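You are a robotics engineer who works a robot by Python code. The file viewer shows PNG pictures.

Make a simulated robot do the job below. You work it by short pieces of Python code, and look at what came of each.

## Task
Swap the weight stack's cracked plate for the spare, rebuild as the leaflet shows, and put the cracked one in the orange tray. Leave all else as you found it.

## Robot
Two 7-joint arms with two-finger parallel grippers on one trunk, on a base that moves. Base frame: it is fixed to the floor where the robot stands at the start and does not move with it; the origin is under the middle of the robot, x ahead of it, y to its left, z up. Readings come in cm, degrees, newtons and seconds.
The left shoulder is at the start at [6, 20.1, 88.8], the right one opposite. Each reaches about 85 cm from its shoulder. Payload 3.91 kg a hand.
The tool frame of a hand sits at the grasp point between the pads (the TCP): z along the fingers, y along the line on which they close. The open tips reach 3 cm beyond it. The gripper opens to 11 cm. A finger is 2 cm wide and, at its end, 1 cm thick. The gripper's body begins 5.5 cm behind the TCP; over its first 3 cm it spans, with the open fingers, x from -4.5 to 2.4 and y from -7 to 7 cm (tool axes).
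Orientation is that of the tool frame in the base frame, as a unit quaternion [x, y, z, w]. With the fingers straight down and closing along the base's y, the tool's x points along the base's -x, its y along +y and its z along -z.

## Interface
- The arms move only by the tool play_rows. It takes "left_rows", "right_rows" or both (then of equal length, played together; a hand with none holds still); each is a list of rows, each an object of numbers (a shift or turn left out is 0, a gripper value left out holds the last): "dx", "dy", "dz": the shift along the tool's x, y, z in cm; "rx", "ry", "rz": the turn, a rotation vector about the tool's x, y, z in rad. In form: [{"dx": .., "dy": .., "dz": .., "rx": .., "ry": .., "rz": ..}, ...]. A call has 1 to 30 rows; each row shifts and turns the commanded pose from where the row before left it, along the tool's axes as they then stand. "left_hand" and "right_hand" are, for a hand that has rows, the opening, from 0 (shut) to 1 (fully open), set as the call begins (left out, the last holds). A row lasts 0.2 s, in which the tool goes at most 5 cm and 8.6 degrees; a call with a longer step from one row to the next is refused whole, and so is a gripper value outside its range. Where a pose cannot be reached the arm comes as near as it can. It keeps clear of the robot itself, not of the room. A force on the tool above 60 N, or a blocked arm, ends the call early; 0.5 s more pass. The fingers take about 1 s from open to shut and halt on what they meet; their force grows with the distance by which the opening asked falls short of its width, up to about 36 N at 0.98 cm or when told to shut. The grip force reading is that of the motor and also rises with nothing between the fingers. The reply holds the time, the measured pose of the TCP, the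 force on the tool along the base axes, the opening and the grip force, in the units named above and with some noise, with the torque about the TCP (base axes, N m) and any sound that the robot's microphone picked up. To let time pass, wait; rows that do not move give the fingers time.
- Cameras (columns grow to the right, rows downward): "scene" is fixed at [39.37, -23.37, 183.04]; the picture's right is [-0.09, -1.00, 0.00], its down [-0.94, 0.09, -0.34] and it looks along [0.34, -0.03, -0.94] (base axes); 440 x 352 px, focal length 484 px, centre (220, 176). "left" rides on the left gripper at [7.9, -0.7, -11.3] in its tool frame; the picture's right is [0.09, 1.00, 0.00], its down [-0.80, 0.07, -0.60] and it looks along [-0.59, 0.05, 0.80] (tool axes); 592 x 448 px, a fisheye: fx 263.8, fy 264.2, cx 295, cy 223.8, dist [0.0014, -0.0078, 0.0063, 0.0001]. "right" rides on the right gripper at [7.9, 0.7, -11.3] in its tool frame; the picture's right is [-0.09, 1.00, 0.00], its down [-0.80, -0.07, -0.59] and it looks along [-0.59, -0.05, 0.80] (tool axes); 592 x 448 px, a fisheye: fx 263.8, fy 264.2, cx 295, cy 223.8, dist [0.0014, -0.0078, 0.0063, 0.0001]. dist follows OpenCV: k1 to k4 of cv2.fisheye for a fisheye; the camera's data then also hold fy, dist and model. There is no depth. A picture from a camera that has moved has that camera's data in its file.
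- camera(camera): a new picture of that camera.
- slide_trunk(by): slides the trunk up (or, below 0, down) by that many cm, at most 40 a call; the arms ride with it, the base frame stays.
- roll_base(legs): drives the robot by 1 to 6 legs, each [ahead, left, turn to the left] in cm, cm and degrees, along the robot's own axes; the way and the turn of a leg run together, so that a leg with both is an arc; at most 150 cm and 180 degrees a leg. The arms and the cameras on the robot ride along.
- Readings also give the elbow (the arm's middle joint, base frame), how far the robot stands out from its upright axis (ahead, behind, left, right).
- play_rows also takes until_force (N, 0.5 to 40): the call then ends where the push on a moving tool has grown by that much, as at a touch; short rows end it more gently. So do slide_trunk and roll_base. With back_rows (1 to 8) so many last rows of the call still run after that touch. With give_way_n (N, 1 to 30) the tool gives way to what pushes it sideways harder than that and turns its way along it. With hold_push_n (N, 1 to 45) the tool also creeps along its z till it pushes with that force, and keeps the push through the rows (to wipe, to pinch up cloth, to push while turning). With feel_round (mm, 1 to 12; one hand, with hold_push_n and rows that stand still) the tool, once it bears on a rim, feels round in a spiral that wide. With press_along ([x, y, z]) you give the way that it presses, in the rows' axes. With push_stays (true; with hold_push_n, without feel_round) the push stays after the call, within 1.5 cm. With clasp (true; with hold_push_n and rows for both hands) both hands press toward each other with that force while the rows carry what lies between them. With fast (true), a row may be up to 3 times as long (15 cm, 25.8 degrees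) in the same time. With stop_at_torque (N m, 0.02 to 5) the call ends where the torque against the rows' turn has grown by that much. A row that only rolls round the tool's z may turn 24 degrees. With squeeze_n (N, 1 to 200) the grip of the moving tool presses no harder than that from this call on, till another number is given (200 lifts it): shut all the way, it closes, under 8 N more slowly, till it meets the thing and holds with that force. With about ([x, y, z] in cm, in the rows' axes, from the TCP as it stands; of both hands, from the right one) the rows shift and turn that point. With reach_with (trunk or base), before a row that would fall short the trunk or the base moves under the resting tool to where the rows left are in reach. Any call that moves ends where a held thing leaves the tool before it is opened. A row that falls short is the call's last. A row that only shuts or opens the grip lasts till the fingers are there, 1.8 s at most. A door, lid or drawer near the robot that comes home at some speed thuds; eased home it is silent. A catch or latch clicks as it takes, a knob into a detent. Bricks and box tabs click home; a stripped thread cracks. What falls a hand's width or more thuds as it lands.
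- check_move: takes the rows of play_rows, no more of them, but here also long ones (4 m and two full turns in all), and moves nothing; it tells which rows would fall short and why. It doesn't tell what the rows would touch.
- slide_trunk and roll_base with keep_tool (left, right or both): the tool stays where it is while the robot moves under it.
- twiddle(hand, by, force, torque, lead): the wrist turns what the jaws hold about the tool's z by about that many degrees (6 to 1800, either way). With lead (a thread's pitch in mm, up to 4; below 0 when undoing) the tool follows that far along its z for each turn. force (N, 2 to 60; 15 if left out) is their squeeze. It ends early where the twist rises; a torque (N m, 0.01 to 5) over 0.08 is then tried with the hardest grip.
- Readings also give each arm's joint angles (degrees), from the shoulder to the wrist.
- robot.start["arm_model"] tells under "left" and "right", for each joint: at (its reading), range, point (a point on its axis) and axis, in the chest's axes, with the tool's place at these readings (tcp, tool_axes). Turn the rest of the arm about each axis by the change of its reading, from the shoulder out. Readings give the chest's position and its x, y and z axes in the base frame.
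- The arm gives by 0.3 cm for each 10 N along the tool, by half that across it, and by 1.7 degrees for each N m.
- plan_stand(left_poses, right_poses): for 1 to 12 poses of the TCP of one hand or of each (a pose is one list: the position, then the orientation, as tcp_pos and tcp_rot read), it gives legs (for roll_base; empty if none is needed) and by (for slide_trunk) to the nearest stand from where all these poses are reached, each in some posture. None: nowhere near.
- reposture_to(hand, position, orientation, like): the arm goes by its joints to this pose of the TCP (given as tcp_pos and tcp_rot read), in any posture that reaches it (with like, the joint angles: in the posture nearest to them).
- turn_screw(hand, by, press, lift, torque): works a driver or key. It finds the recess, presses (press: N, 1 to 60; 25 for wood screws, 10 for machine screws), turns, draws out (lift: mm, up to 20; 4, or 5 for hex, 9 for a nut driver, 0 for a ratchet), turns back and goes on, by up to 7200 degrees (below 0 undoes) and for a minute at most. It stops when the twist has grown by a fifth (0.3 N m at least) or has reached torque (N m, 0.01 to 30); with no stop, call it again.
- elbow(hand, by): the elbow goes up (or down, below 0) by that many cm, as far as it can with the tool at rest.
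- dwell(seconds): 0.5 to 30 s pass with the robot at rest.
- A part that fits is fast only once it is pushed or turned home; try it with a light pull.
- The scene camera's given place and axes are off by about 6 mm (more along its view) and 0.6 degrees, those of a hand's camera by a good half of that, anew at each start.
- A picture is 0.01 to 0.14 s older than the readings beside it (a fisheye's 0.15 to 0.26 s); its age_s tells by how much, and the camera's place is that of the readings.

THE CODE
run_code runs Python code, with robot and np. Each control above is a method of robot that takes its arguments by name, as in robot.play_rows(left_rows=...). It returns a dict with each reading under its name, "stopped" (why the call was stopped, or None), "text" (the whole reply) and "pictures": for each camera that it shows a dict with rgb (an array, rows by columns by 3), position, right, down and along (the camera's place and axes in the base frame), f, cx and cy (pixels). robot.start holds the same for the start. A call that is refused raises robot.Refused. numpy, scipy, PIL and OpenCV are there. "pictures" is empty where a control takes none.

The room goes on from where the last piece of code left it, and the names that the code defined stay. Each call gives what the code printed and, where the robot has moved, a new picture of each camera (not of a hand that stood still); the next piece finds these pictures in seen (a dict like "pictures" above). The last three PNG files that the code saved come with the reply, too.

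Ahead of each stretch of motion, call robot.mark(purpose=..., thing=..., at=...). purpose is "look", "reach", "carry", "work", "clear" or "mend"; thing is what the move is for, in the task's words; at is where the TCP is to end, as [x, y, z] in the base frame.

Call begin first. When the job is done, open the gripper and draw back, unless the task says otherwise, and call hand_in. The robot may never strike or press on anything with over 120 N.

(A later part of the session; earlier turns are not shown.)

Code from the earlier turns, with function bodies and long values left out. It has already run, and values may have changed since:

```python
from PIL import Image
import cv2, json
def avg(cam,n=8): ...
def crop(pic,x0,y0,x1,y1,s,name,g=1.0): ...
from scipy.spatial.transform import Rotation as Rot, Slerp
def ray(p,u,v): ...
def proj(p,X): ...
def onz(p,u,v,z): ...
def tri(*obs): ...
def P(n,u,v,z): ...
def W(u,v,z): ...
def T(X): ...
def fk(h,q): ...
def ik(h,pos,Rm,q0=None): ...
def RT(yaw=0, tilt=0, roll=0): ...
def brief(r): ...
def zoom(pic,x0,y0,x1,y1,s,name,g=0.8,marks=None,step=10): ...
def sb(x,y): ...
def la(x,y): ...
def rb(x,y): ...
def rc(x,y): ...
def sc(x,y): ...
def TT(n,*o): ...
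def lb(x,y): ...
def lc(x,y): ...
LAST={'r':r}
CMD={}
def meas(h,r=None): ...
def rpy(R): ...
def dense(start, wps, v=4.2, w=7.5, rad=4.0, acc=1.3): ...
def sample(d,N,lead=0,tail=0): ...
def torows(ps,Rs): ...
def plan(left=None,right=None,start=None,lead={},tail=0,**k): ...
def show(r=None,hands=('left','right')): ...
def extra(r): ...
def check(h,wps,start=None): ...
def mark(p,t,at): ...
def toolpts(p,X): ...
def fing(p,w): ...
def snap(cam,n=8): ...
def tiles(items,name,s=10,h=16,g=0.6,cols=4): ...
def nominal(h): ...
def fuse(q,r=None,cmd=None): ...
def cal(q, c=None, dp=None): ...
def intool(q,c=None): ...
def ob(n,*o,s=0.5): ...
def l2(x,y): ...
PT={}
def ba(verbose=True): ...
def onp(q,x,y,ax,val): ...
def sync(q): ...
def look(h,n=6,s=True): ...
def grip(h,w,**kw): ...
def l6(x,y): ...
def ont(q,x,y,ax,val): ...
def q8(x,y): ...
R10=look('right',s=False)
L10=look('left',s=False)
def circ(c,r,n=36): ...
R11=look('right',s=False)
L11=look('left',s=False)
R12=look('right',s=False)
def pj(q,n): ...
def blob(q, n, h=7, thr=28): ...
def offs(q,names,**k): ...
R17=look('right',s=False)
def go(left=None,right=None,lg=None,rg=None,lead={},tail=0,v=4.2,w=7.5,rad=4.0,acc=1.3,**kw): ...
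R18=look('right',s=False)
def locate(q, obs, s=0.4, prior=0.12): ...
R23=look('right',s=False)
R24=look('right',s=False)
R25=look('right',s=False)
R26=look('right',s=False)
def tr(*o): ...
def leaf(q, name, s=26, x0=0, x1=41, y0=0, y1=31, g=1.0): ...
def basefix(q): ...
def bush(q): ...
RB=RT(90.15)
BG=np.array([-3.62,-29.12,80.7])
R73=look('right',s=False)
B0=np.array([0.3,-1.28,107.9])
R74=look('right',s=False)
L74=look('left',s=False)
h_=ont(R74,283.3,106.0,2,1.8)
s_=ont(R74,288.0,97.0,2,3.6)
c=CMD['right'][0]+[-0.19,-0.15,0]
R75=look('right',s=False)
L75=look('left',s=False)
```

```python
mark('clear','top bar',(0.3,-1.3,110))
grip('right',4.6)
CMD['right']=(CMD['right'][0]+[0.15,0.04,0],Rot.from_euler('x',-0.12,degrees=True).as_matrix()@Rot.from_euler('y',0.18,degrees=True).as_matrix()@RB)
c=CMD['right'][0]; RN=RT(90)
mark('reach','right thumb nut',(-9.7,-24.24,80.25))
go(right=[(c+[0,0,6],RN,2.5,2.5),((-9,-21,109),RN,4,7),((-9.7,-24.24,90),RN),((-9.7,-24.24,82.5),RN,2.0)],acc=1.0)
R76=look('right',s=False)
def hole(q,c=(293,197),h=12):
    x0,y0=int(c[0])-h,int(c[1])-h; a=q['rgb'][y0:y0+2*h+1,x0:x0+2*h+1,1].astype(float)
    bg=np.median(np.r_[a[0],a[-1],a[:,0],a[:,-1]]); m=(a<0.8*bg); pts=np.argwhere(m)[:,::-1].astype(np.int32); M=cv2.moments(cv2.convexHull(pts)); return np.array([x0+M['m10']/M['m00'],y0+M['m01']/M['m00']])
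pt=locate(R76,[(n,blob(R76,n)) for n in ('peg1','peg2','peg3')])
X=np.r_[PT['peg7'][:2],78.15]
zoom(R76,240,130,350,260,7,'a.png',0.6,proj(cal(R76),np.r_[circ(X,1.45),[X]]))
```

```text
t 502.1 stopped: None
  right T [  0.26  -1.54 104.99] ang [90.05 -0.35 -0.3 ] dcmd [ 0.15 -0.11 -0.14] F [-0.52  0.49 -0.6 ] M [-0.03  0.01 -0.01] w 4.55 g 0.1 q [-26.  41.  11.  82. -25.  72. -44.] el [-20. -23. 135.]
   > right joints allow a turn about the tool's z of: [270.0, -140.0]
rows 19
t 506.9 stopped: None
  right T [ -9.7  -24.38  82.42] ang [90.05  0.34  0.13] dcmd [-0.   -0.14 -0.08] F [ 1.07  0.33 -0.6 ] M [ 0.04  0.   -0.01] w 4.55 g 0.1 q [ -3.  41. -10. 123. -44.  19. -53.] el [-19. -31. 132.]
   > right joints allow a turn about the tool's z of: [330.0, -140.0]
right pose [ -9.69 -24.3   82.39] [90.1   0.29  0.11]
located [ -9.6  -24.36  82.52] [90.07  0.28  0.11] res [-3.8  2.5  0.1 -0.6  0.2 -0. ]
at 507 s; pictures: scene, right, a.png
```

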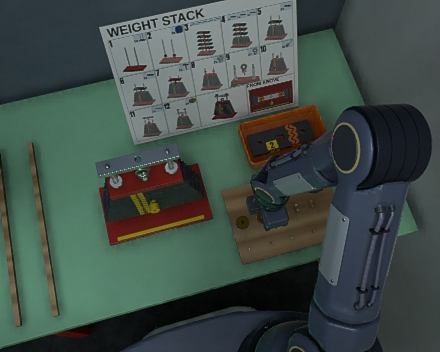

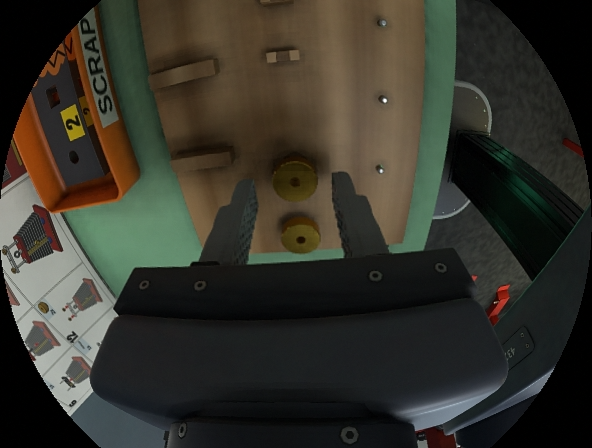

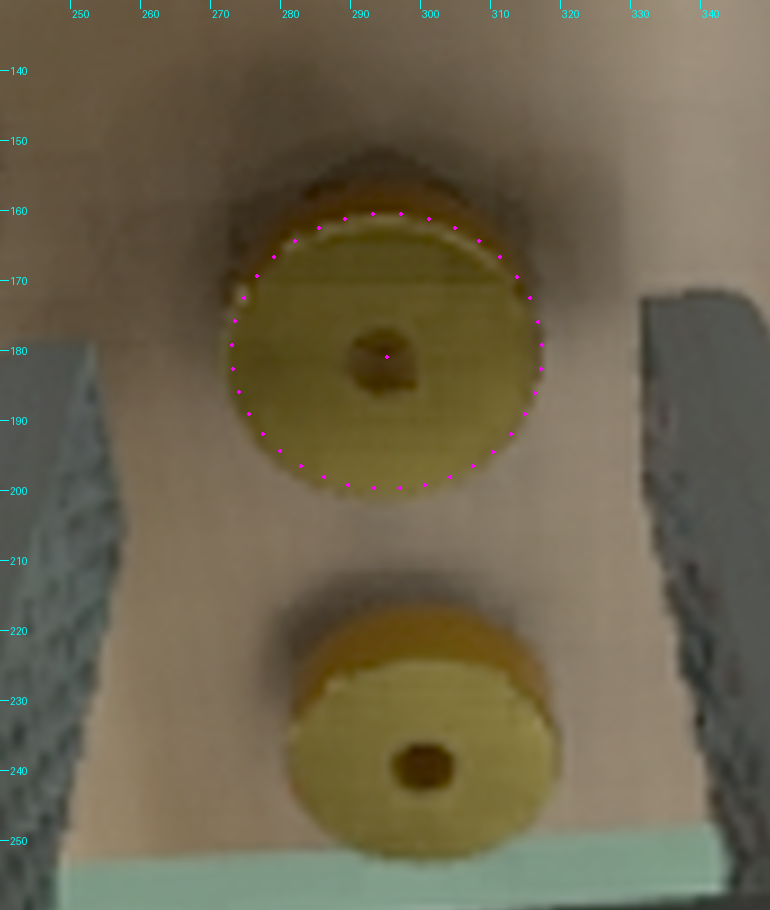

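```python
c=CMD['right'][0]+[-0.06,0.15,0]
go(right=[(np.r_[c[:2],80.2],RN,1.0)],acc=0.5)
R77=look('right',s=False); hp=hole(R77); print(hp,ont(R77,*hp,2,R77['pose'][0][2]-78.15))
pt=locate(R77,[(n,blob(R77,n)) for n in ('peg2','peg3')]); print(ont(R77,*hp,2,pt[2]-78.15))
for q in (R17,R18,R23): hp=hole(q); print(hp,ont(q,*hp,2,2.08))
zoom(R77,240,150,350,250,8,'a.png',0.6,proj(intool(R77),np.r_[circ((0,0,2.08),1.47),[(0,0,2.08)]]))
```

```text
rows 5
t 508.4 stopped: None
  right T [ -9.6  -24.19  80.21] ang [90.05  0.34  0.13] dcmd [ 0.16 -0.1   0.01] F [ 0.21 -0.54 -0.2 ] M [-0.03  0.01  0.02] w 4.55 g 0.0 q [ -4.  46. -12. 122. -46.  15. -50.] el [-16. -29. 131.]
   > right joints allow a turn about the tool's z of: [330.0, -140.0]
right pose [ -9.57 -24.08  80.18] [90.07  0.3   0.1 ]
[294.89 194.88] [0.19 0.11 2.03]
located [ -9.58 -24.04  80.18] [90.06  0.3   0.1 ] res [-0.2 -0.   0.2  0.1]
[0.19 0.11 2.03]
[292.98 197.68] [-0.02 -0.02  2.08]
[290.93 195.3 ] [ 0.15 -0.12  2.08]
[292.92 197.19] [ 0.02 -0.02  2.08]
at 508 s; pictures: scene, right, a.png
```

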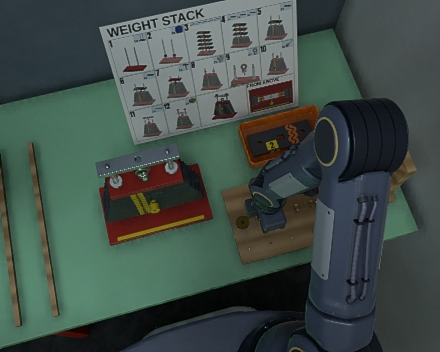

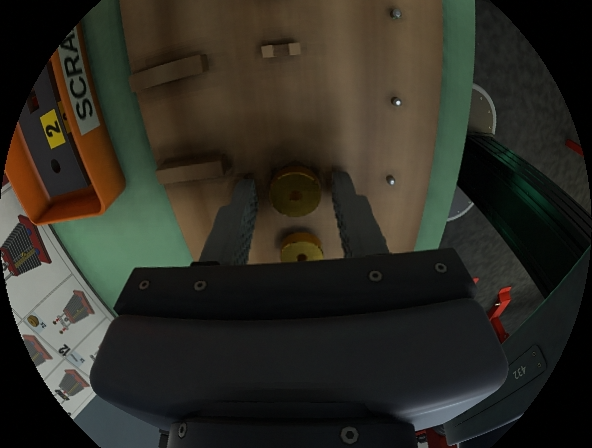

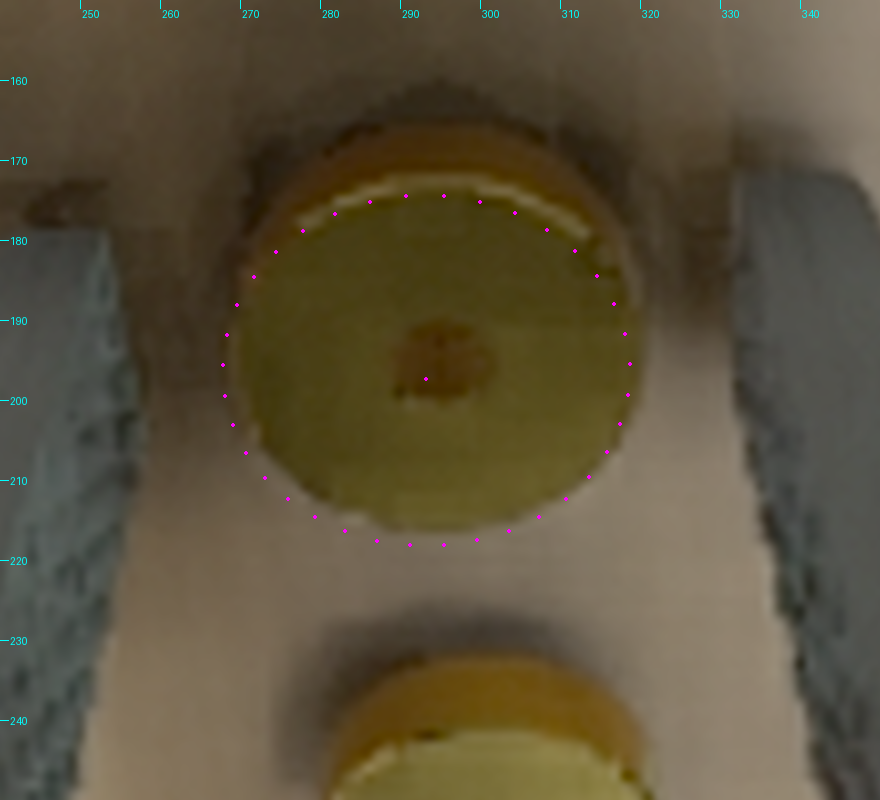

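```python
c=CMD['right'][0]+[-0.1,-0.16,0.03]
go(right=[(c,RN)])
grip('right',0)
R78=look('right',s=False); hp=hole(R78); print(hp,ont(R78,*hp,2,2.08))
pt=locate(R78,[(n,blob(R78,n)) for n in ('peg2','peg3')]); print(ont(R78,*hp,2,pt[2]-78.15))
zoom(R78,240,150,350,250,8,'a.png',0.6,proj(intool(R78),np.r_[circ((0,0,2.08),1.47),[(0,0,2.08)]]))
```

```text
rows 1
t 509.0 stopped: None
  right T [ -9.83 -24.25  80.1 ] ang [90.05  0.34  0.13] dcmd [ 0.03  0.   -0.13] F [-1.05 -0.23  0.3 ] M [ 0.    0.02 -0.02] w 4.55 g 0.1 q [ -4.  45. -13. 122. -46.  15. -51.] el [-17. -30. 131.]
   > right joints allow a turn about the tool's z of: [330.0, -140.0]
t 510.0 stopped: None
  right T [ -9.7  -24.13  80.25] ang [90.06  0.25  0.06] dcmd [0.16 0.12 0.02] F [0.89 1.07 1.  ] M [ 0.01 -0.04  0.02] w 2.86 g 36.2 q [ -4.  45. -13. 122. -46.  15. -51.] el [-17. -30. 131.]
   > right joints allow a turn about the tool's z of: [330.0, -140.0]
right pose [ -9.69 -24.16  80.28] [90.08  0.23  0.02]
[293.94 197.5 ] [-0.01  0.04  2.08]
located [ -9.67 -24.18  80.15] [90.07  0.24  0.01] res [-0.2 -0.2  0.1  0.2]
[0.04 0.04 2.  ]
at 510 s; pictures: scene, right, a.png
```

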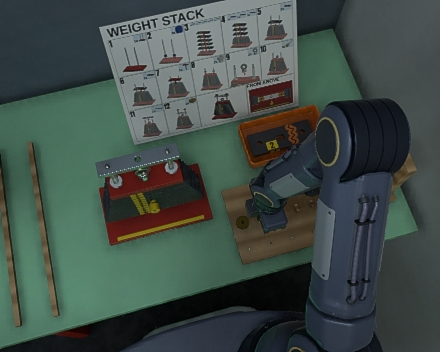

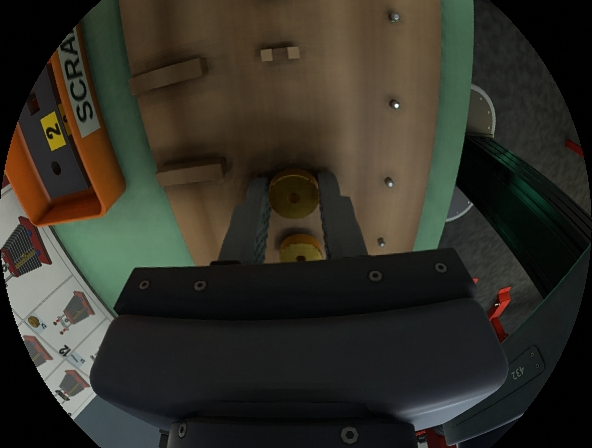

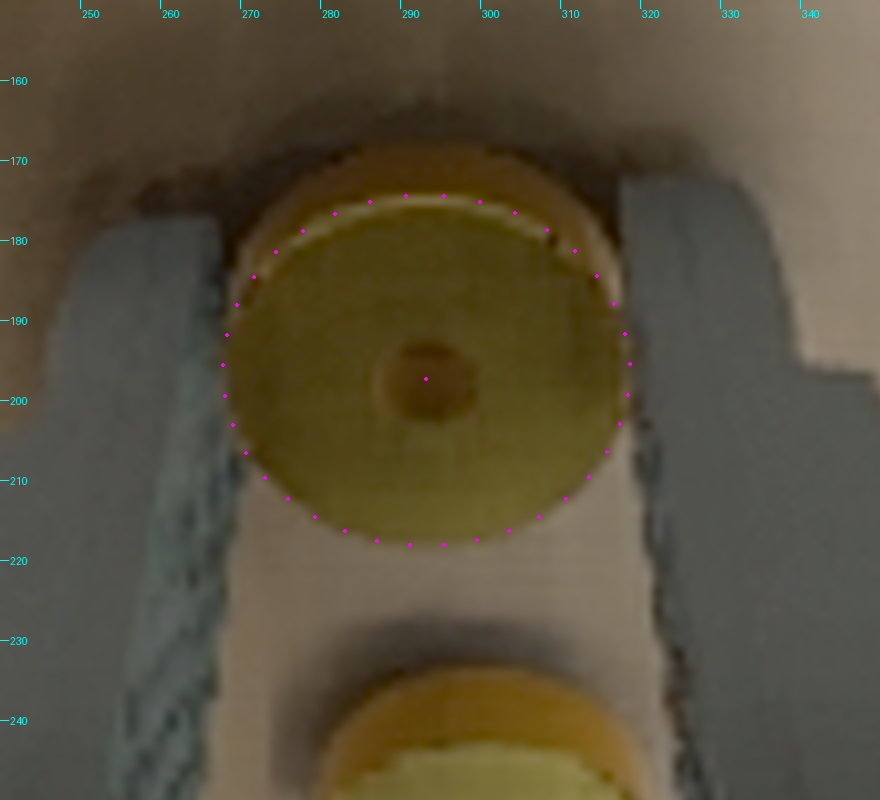

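```python
RW=RT(185); c=CMD['right'][0]
mark('carry','right thumb nut',(0.32,-6.77,107.7))
wr=[(c+[0,0,4],RN,1.5,2),((-9,-21,106),RT(130),4,7),((0.25,-6.8,114),RW,4,2),((0.25,-6.8,112),RW,1)]
check('right',wr)
go(right=wr,acc=1.0)
R79=look('right',s=False); L79=look('left',s=False)
zoom(R79,130,110,340,220,6,'a.png',0.7,proj(cal(R79),[PT['studR'],PT['studL'],PT['barhole']])); zoom(L79,280,195,335,260,12,'b.png',0.6)
```

```text
every row is in reach
rows 20
t 514.4 stopped: None
  right T [  0.19  -6.87 112.01] ang [-174.9     0.46    0.1 ] dcmd [-0.06 -0.07  0.01] F [-0.77  0.23 -0.2 ] M [0.   0.01 0.02] w 2.86 g 35.5 q [ -12.   34.   28.   80.  -31.   84. -140.] el [-22. -29. 136.]
   > right joints allow a turn about the tool's z of: [360.0, -40.0]
right pose [  0.19  -6.8  112.01] [-174.93    0.42    0.06]
left pose [ -3.06  25.06 110.87] [-89.93   0.06 -35.08]
at 514 s; pictures: scene, right, a.png, b.png
```

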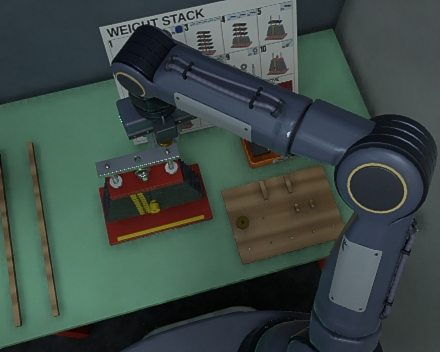

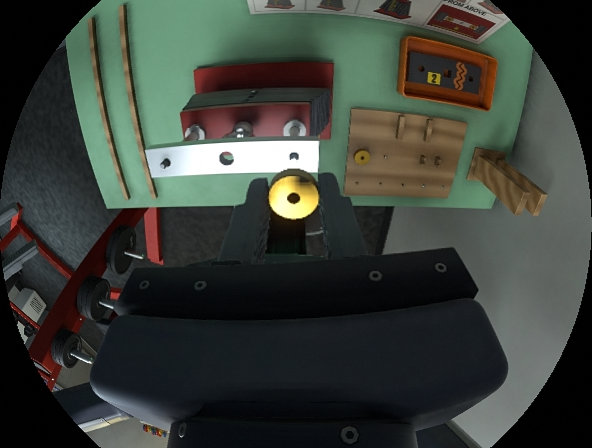

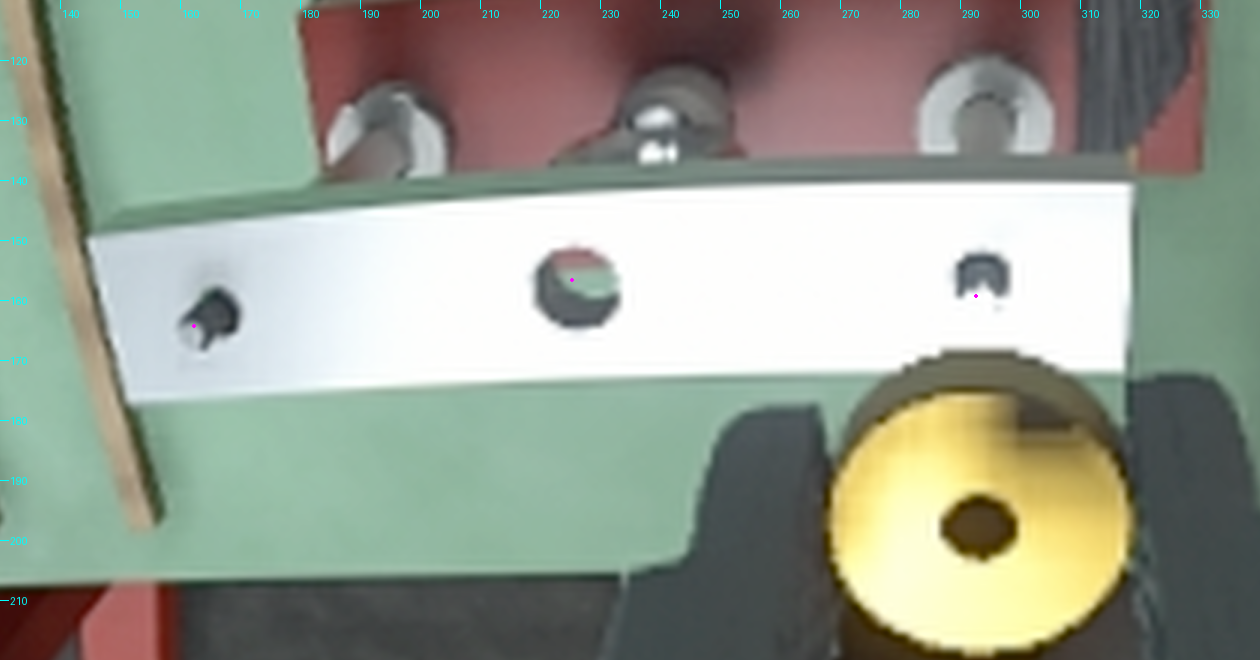

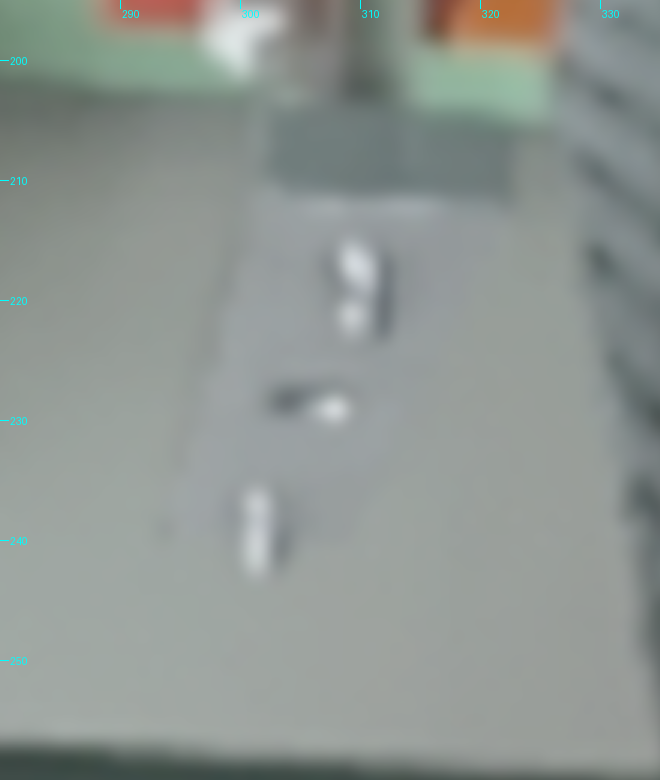

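```python
pt=locate(R79,[('studR',(293.7,160.0)),('studL',(162.0,165.7))]); BH=onp(R79,226.2,157.7,2,103.47); print(BH)
CMD['right']=(CMD['right'][0],Rot.from_euler('y',-0.28,degrees=True).as_matrix()@RW); print(rpy(CMD['right'][1]))
c=CMD['right'][0]+[0.03,0.03,0]
go(right=[(np.r_[c[:2],108.25],RW,1.0)],acc=0.5)
R80=look('right',s=False); L80=look('left',s=False)
tiles([(R80,*proj(cal(R80),X),[proj(cal(R80),X)]) for X in (BH,PT['studL'])],'a.png',s=16,h=16,g=1.0); zoom(L80,280,215,325,260,16,'b.png',0.6)
```

```text
located [  0.2   -6.73 111.84] [-174.95    0.42    0.05] res [-0.2  0.3  0.2 -0.4]
[  0.29  -1.33 103.47]
[-175.      0.28    0.  ]
rows 6
t 515.9 stopped: None
  right T [  0.16  -6.77 108.18] ang [-175.01   -0.11    0.  ] dcmd [-0.12 -0.   -0.07] F [-0.2   0.03 -1.2 ] M [-0.01  0.    0.03] w 2.86 g 36.1 q [ -11.   36.   28.   84.  -32.   78. -139.] el [-21. -29. 135.]
   > right joints allow a turn about the tool's z of: [360.0, -40.0]
right pose [  0.17  -6.67 108.25] [-174.99   -0.1     0.03]
left pose [ -3.06  25.06 110.87] [-89.94   0.06 -35.08]
at 516 s; pictures: scene, right, a.png, b.png
```

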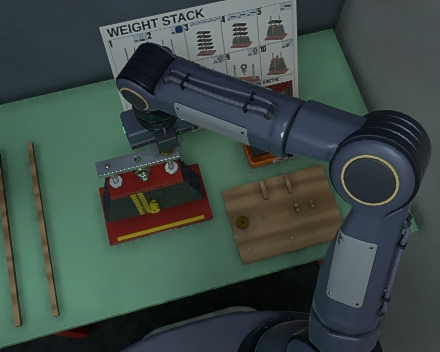

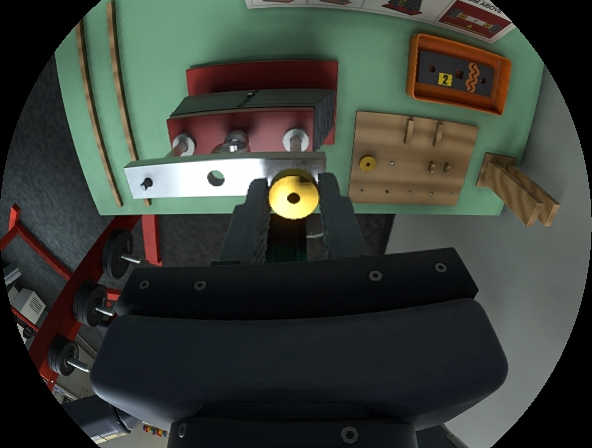

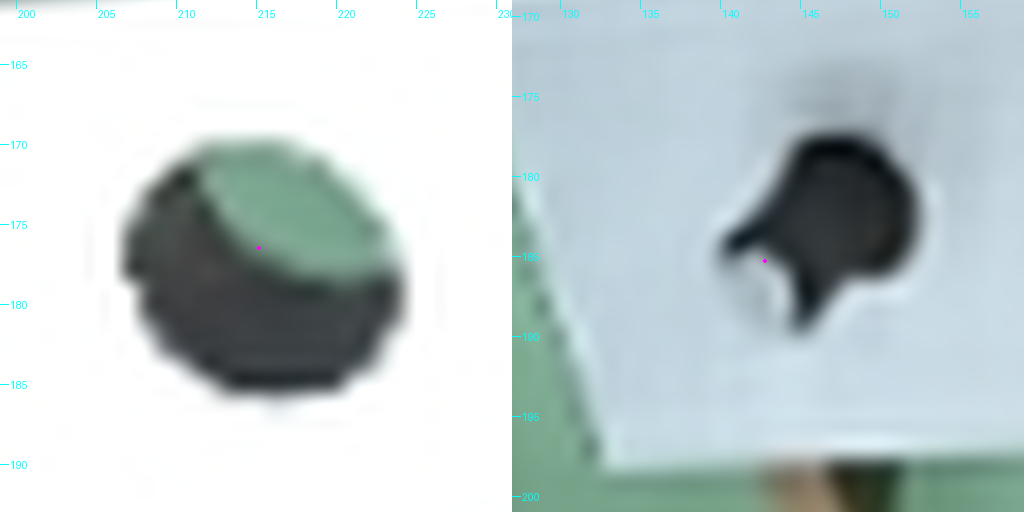

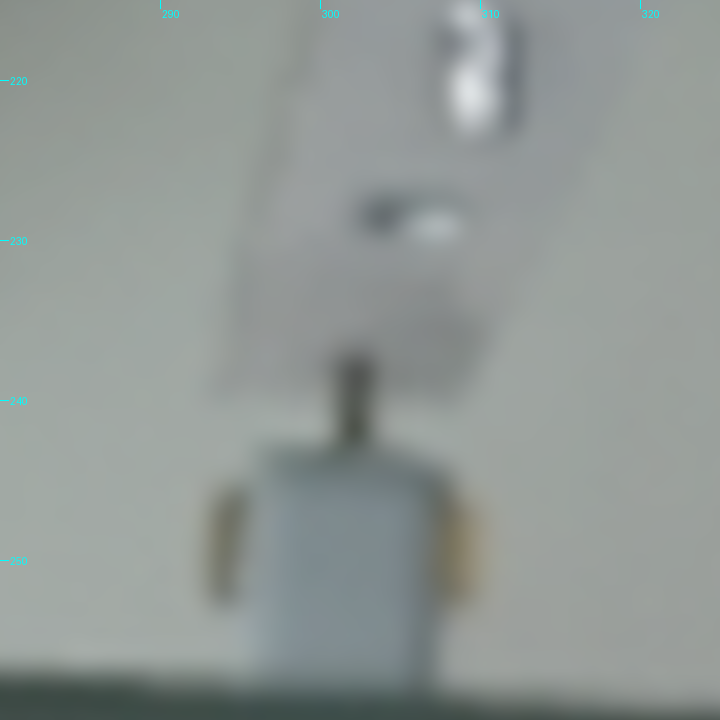

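```python
c=CMD['right'][0]+[0.05,-0.04,0]
r=go(right=[(c+[0,0,-0.15],RW,0.12,0.05),(np.r_[c[:2],107.1],RW,0.12)],acc=0.12,until_force=3)
R81=look('right',s=False); L81=look('left',s=False)
tiles([(R81,*proj(cal(R81),X),[proj(cal(R81),X)]) for X in (BH,PT['studL'])]+[(R81,293,197)],'a.png',s=12,h=16,g=1.0); zoom(L81,280,215,325,260,16,'b.png',0.6)
```

```text
rows 11
t 518.1 stopped: stopped in row 8 (right hand): the force on the tool changed by as much as was asked; the commanded pose now lies on the row's line, as far along as the tool got
  right T [  0.36  -6.79 107.63] ang [-175.01   -0.11    0.  ] dcmd [ 0.03  0.02 -0.  ] F [ 0.46 -0.28 -0.2 ] M [ 0.01  0.01 -0.02] w 2.86 g 35.7 q [ -10.   36.   27.   85.  -33.   77. -139.] el [-21. -29. 135.]
   > right joints allow a turn about the tool's z of: [360.0, -40.0]
   > stopped in row 8 (right hand): the force on the tool changed by as much as was asked; the commanded pose now lies on the row's line, as far along as the tool got
right pose [  0.3   -6.71 107.62] [-175.     -0.1     0.07]
left pose [ -3.05  25.05 110.86] [-89.94   0.06 -35.09]
at 518 s; pictures: scene, right, a.png, b.png
```

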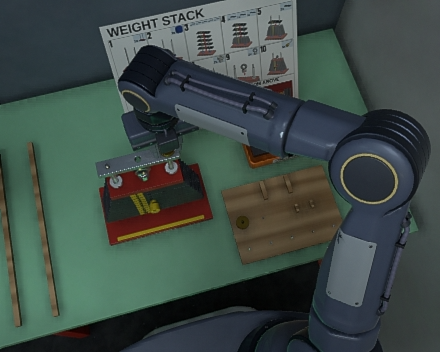

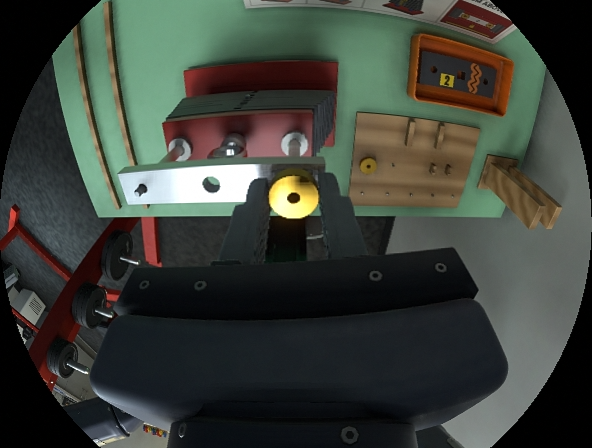

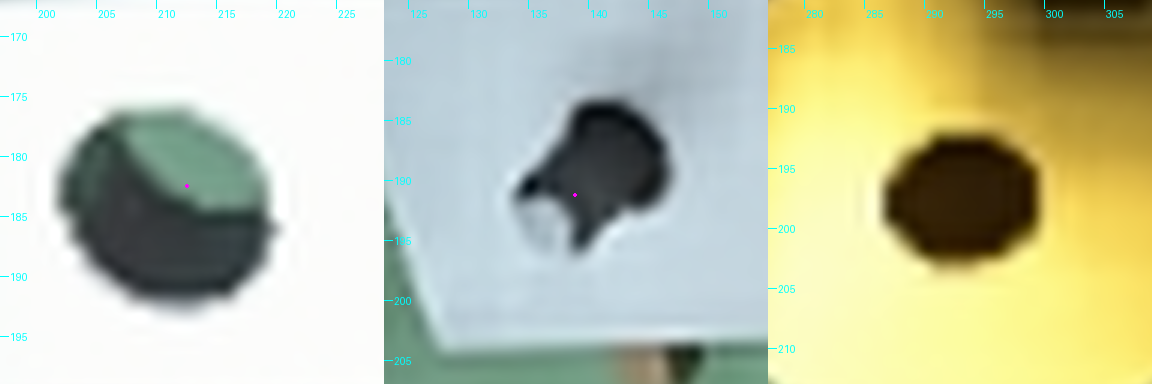

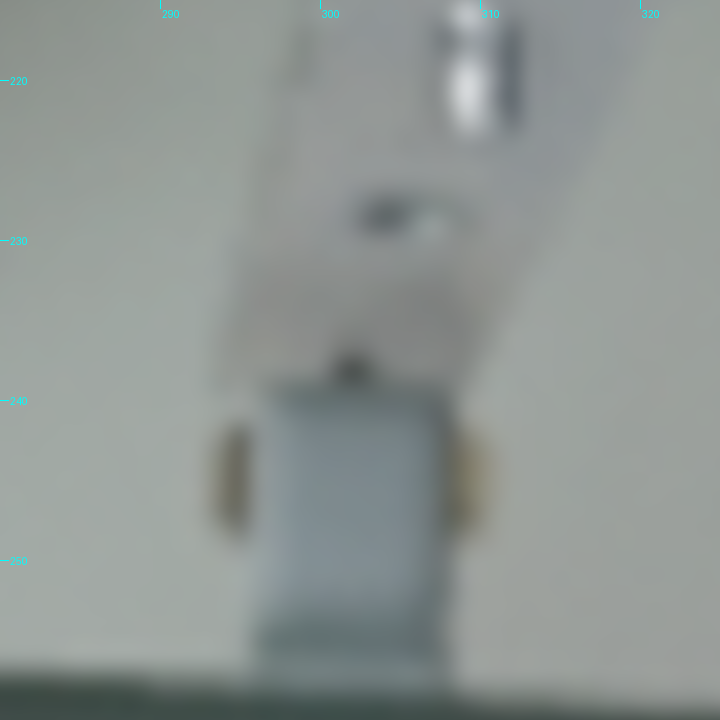

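```python
mark('work','right thumb nut',(0.32,-6.77,106.9))
rows=[{'rz':float(np.radians(a))} for a in [6,12]+[16]*16+[12,6]]
r=robot.play_rows(right_rows=rows,hold_push_n=4,stop_at_torque=0.15); LAST['r']=r; show(r,['right']); extra(r)
R82=look('right',s=False); L82=look('left',s=False)
zoom(L82,280,215,325,260,16,'b.png',0.6)
```

```text
t 522.6 stopped: None
  right T [  0.31  -6.78 107.33] ang [-106.98   -0.12    0.2 ] dcmd [-0.02  0.03 -0.3 ] F [-2.75 -1.26  4.1 ] M [-0.02 -0.06  0.04] w 2.86 g 35.5 q [-51.  38. -34.  85.   2.  70. 127.] el [-27. -17. 139.]
   > right joints allow a turn about the tool's z of: [90.0, -330.0]
right pose [  0.33  -6.73 107.45] [-106.98   -0.11    0.19]
left pose [ -3.08  25.06 110.88] [-89.94   0.07 -35.08]
at 523 s; pictures: scene, right, b.png
```

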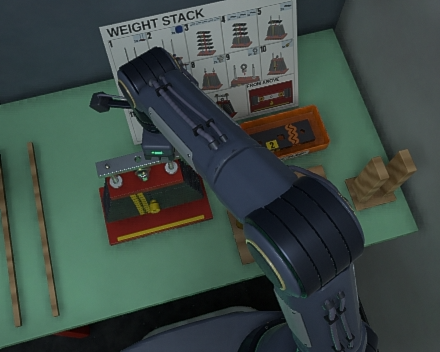

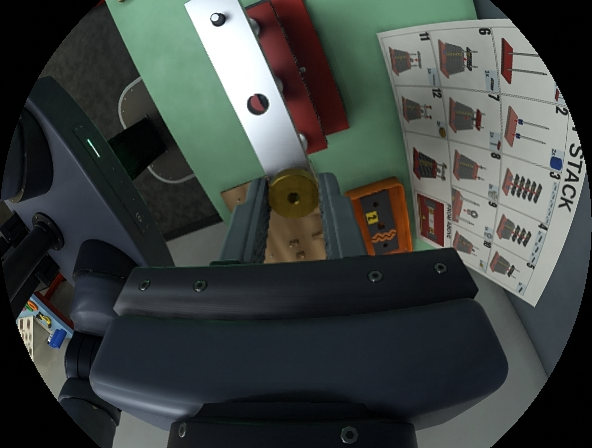

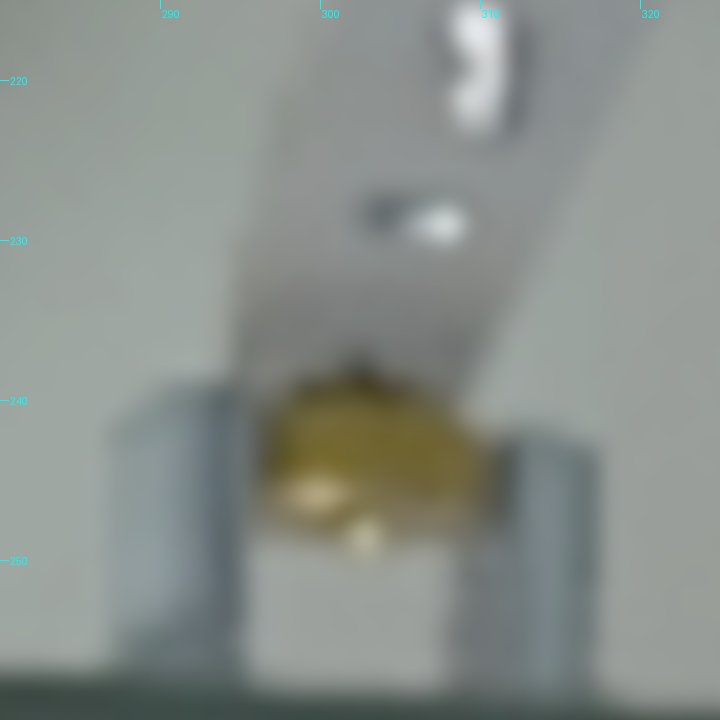

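```python
qa=snap('left',6)
mark('work','right thumb nut',(0.32,-6.76,106.9))
r=robot.twiddle(hand='right',by=1500,force=20,lead=1.3,torque=0.4); LAST['r']=r
show(r,['right']); extra(r)
qb=snap('left',6)
a=zoom(qa,270,170,350,270,7,None); b=zoom(qb,270,170,350,270,7,None)
im=Image.new('RGB',(a.width*2,a.height)); im.paste(a,(0,0)); im.paste(b,(a.width,0)); im.save('cmp.png')
```

```text
t 583.5 stopped: None
  right T [  0.35  -6.81 107.18] ang [-177.67    0.01    0.23] dcmd [ 0.02 -0.   -0.45] F [-0.97 -0.34 -0.6 ] M [-0.02  0.01 -0.01] w 4.54 g 0.0 q [-69.  58. -76.  85.  36.  78. 172.] el [-31.  -4. 134.]
   > fingers rolled: 970.0
   > strokes: 6
at 584 s; pictures: scene, right, cmp.png
```

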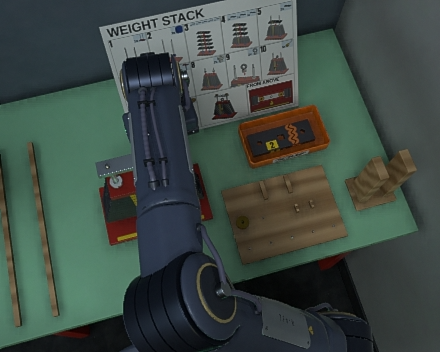

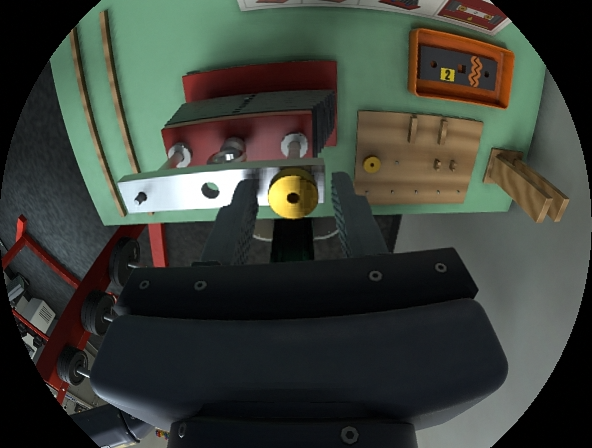

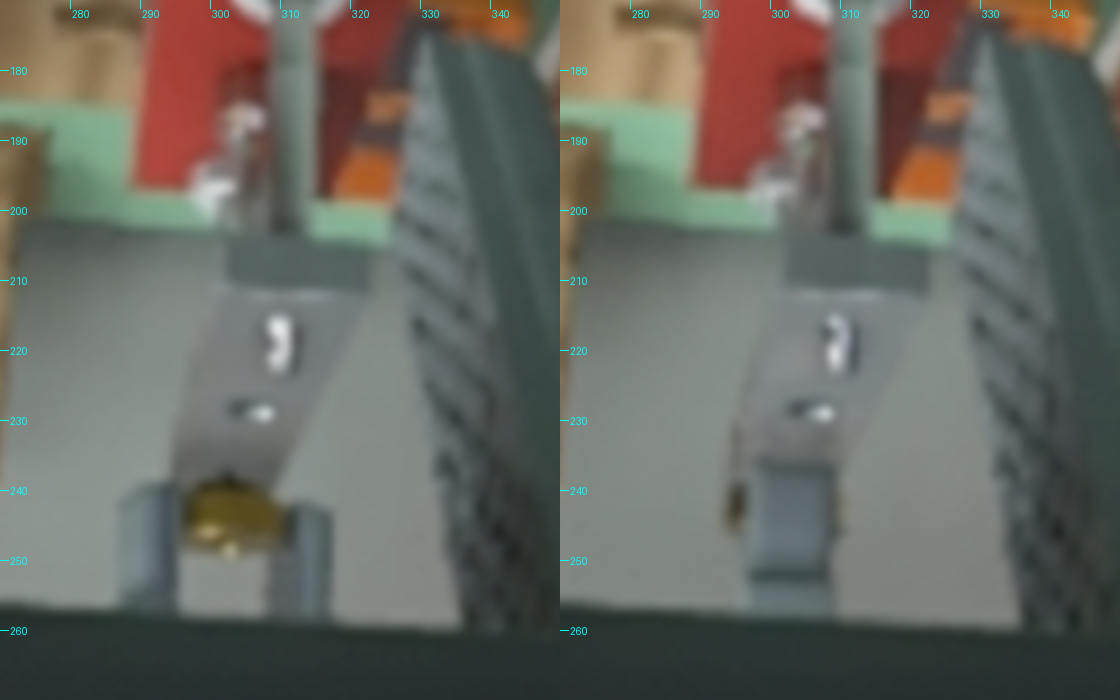

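```python
qr1=snap('right',6)
r=robot.twiddle(hand='right',by=1500,force=20,lead=1.3,torque=0.4); LAST['r']=r
show(r,['right']); extra(r)
qb=snap('left',6); qr2=snap('right',6)
a=zoom(qr1,255,150,335,240,7,None); b=zoom(qr2,255,150,335,240,7,None); c=zoom(qb,270,180,350,270,7,None)
im=Image.new('RGB',(a.width*3,a.height)); im.paste(a,(0,0)); im.paste(b,(a.width,0)); im.paste(c,(2*a.width,0)); im.save('cmp.png')
```

```text
t 629.5 stopped: the twist at the wrist rose to the torque asked for
  right T [  0.43  -6.68 107.38] ang [-38.09   0.21  -0.09] dcmd [ 0.1   0.13 -0.25] F [-0.19  1.25 -0.7 ] M [-0.02  0.01  0.  ] w 4.54 g 0.1 q [-52.  38. -36.  85.   3.  70.  57.] el [-27. -17. 139.]
   > fingers rolled: 396.0
   > strokes: 5
   > stopped: the twist at the wrist rose to the torque asked for
at 630 s; pictures: scene, right, cmp.png
```

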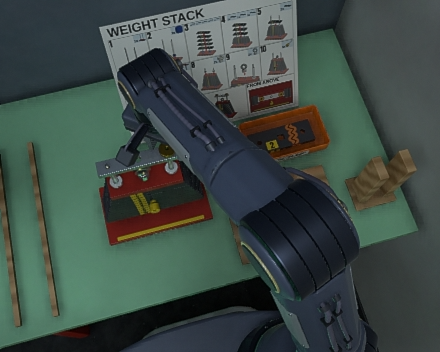

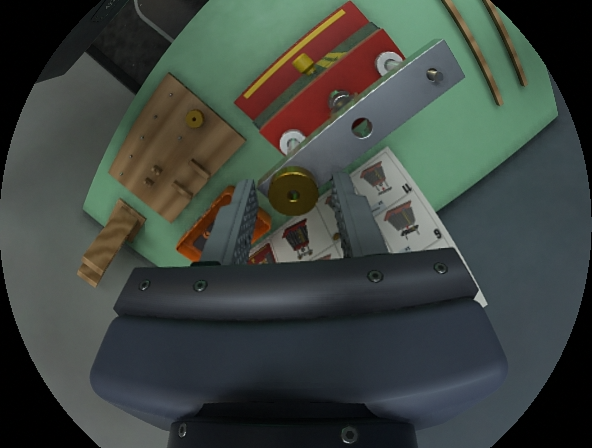

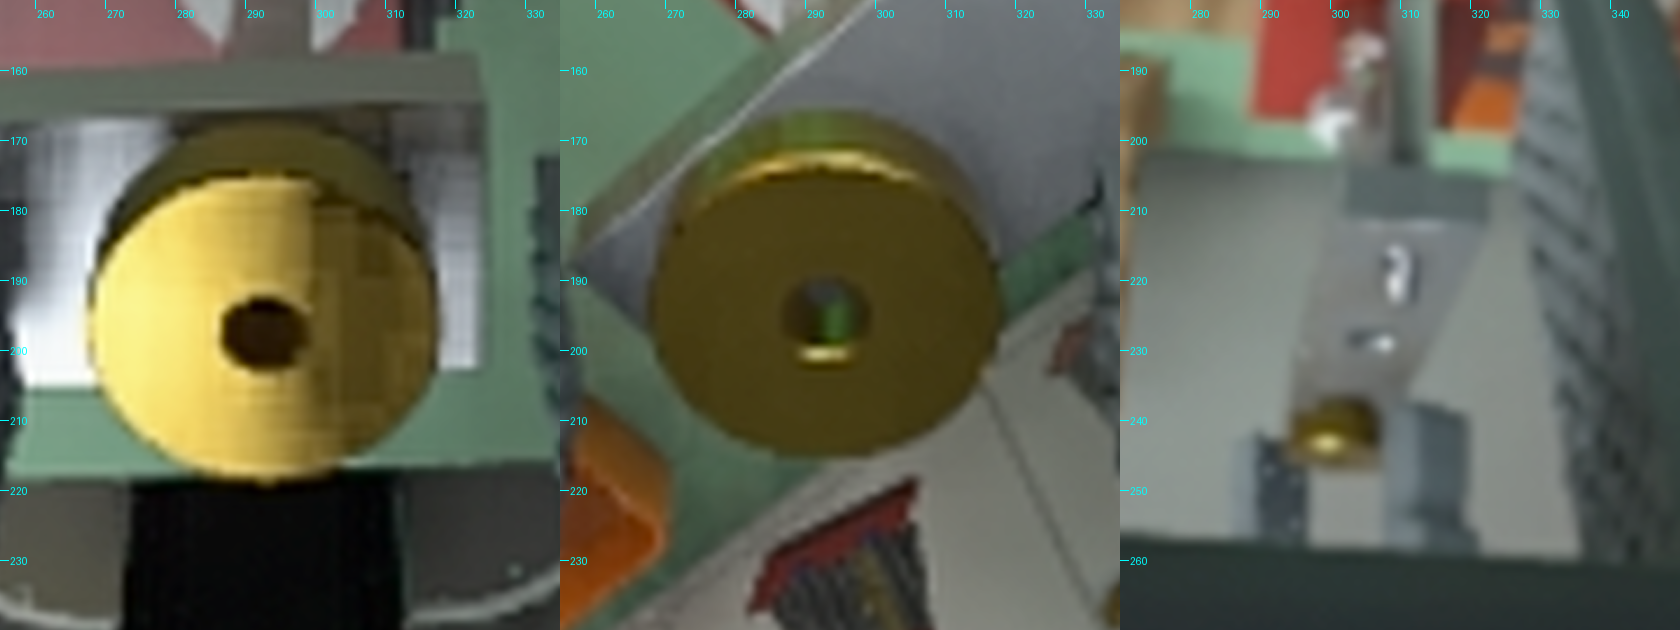

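```python
print(PT)
q=look('right',s=False)
hx=hole(q,(293,195)); print(hx, onp(q,*hx,2,104.85))
print('L10',L10.keys())
```

```text
{'nutR': array([  0.37,  -6.79, 104.8 ]), 'nutL': array([  0.3 ,   4.22, 104.98]), 'barhole': array([  0.31,  -1.29, 103.47]), 'baseFL': array([-6.63, 10.55, 77.18]), 'baseFR': array([ -6.6 , -13.14,  77.02]), 'strL': array([-5.9 ,  8.81, 77.18]), 'strR': array([ -5.91, -11.27,  77.21]), 'headFL': array([-2.44,  5.91, 95.13]), 'headFR': array([-2.47, -8.43, 95.13]), 'peg6': array([ -9.68, -19.21,  76.87]), 'peg7': array([ -9.69, -24.23,  76.88]), 'peg1': array([-15.67, -19.23,  76.84]), 'peg2': array([-15.64, -24.22,  76.89]), 'peg3': array([-15.66, -29.18,  76.86]), 'peg5': array([-15.71, -39.14,  76.81]), 'crA': array([ -9.66, -32.17,  77.52]), 'crB': array([ -9.59, -35.9 ,  77.38]), 'postA': array([ -9.65, -47.67,  92.45]), 'postB': array([ -9.61, -53.6 ,  92.56]), 'brdBL': array([ -0.77, -16.74,  76.33]), 'brdBR': array([ -0.86, -41.64,  76.45]), 'brdFL': array([-18.61, -16.77,  76.19]), 'spareH': array([19.67, 23.34, 78.17]), 'knobF': array([-5.06, -1.32, 87.12]), 'studL': array([  0.29,   4.15, 104.23]), 'studR': array([  0.3 ,  -6.72, 104.35]), 'headBL': array([ 3.05,  5.89, 95.11])}
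right pose [  0.4   -6.66 107.36] [-37.99   0.17  -0.09]
[293.   194.73] [  0.45  -6.72 104.85]
L10 dict_keys(['position', 'right', 'down', 'along', 'f', 'cx', 'cy', 'fy', 'dist', 'model', 'age_s', 'rgb', 'cam', 'sd', 'tcp', 'w', 'pc', 'pm', 'pose', 'dp'])
at 630 s; pictures: none, as the robot has not moved
```

```python
ql=look('left',n=10,s=False)
ims=[]
for p in (L10,L11,ql):
    c=cal(p); x,y=proj(c,np.array([0.33,-6.75,104.6])); print(p['pose'][0],rpy(p['pose'][1]),x,y)
    mk=np.array([proj(c,X) for X in circ((0.33,-6.75,104.87),1.5,18)]+[proj(c,PT['barhole'])]+[proj(c,PT['studL'])])
    ims.append(zoom(p,int(x)-20,int(y)-35,int(x)+20,int(y)+15,13,None,0.7,mk))
im=Image.new('RGB',(ims[0].width*3,ims[0].height))
for i,a in enumerate(ims): im.paste(a,(a.width*i,0))
im.save('cmp.png')
c=cal(q)
mk=np.array([proj(c,X) for X in np.r_[circ((0.43,-6.72,104.87),1.5,24)]])
ims=[zoom(q,255,150,335,240,7,None,0.7,mk)]
for p in (R10,R11,R12):
    c=cal(p); x,y=proj(c,np.array([0.33,-6.75,104.6])); print(p['pose'][0],rpy(p['pose'][1]),x,y)
    mk=np.array([proj(c,X) for X in circ((0.37,-6.79,104.87),1.5,24)])
    ims.append(zoom(p,int(x)-40,int(y)-45,int(x)+40,int(y)+45,7,None,0.7,mk))
im=Image.new('RGB',(ims[0].width*2,ims[0].height*2))
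for i,a in enumerate(ims): im.paste(a,(a.width*(i%2),a.height*(i//2)))
im.save('cmp2.png')
```

```text
left pose [ -3.06  25.07 110.86] [-89.94   0.06 -35.09]
[ -3.08  24.83 111.11] [-90.03   0.06 -34.9 ] 302.52347360375416 243.08618242040976
[ -3.06  24.84 111.1 ] [-90.03   0.05 -34.9 ] 302.532294111889 243.43399346880514
[ -3.06  25.07 110.86] [-89.94   0.06 -35.09] 302.1008687868264 244.46358828045655
[  0.27  -6.72 112.19] [-0.04 -0.18  0.15] 292.5287015991694 160.95072250982383
[  0.44  -6.74 106.8 ] [0.08 0.01 0.01] 292.64067939707746 194.57561982034485
[  0.39  -6.66 107.08] [-179.86   -0.03    0.01] 294.1797399408631 194.5045354141663
at 630 s; pictures: cmp.png, cmp2.png
```

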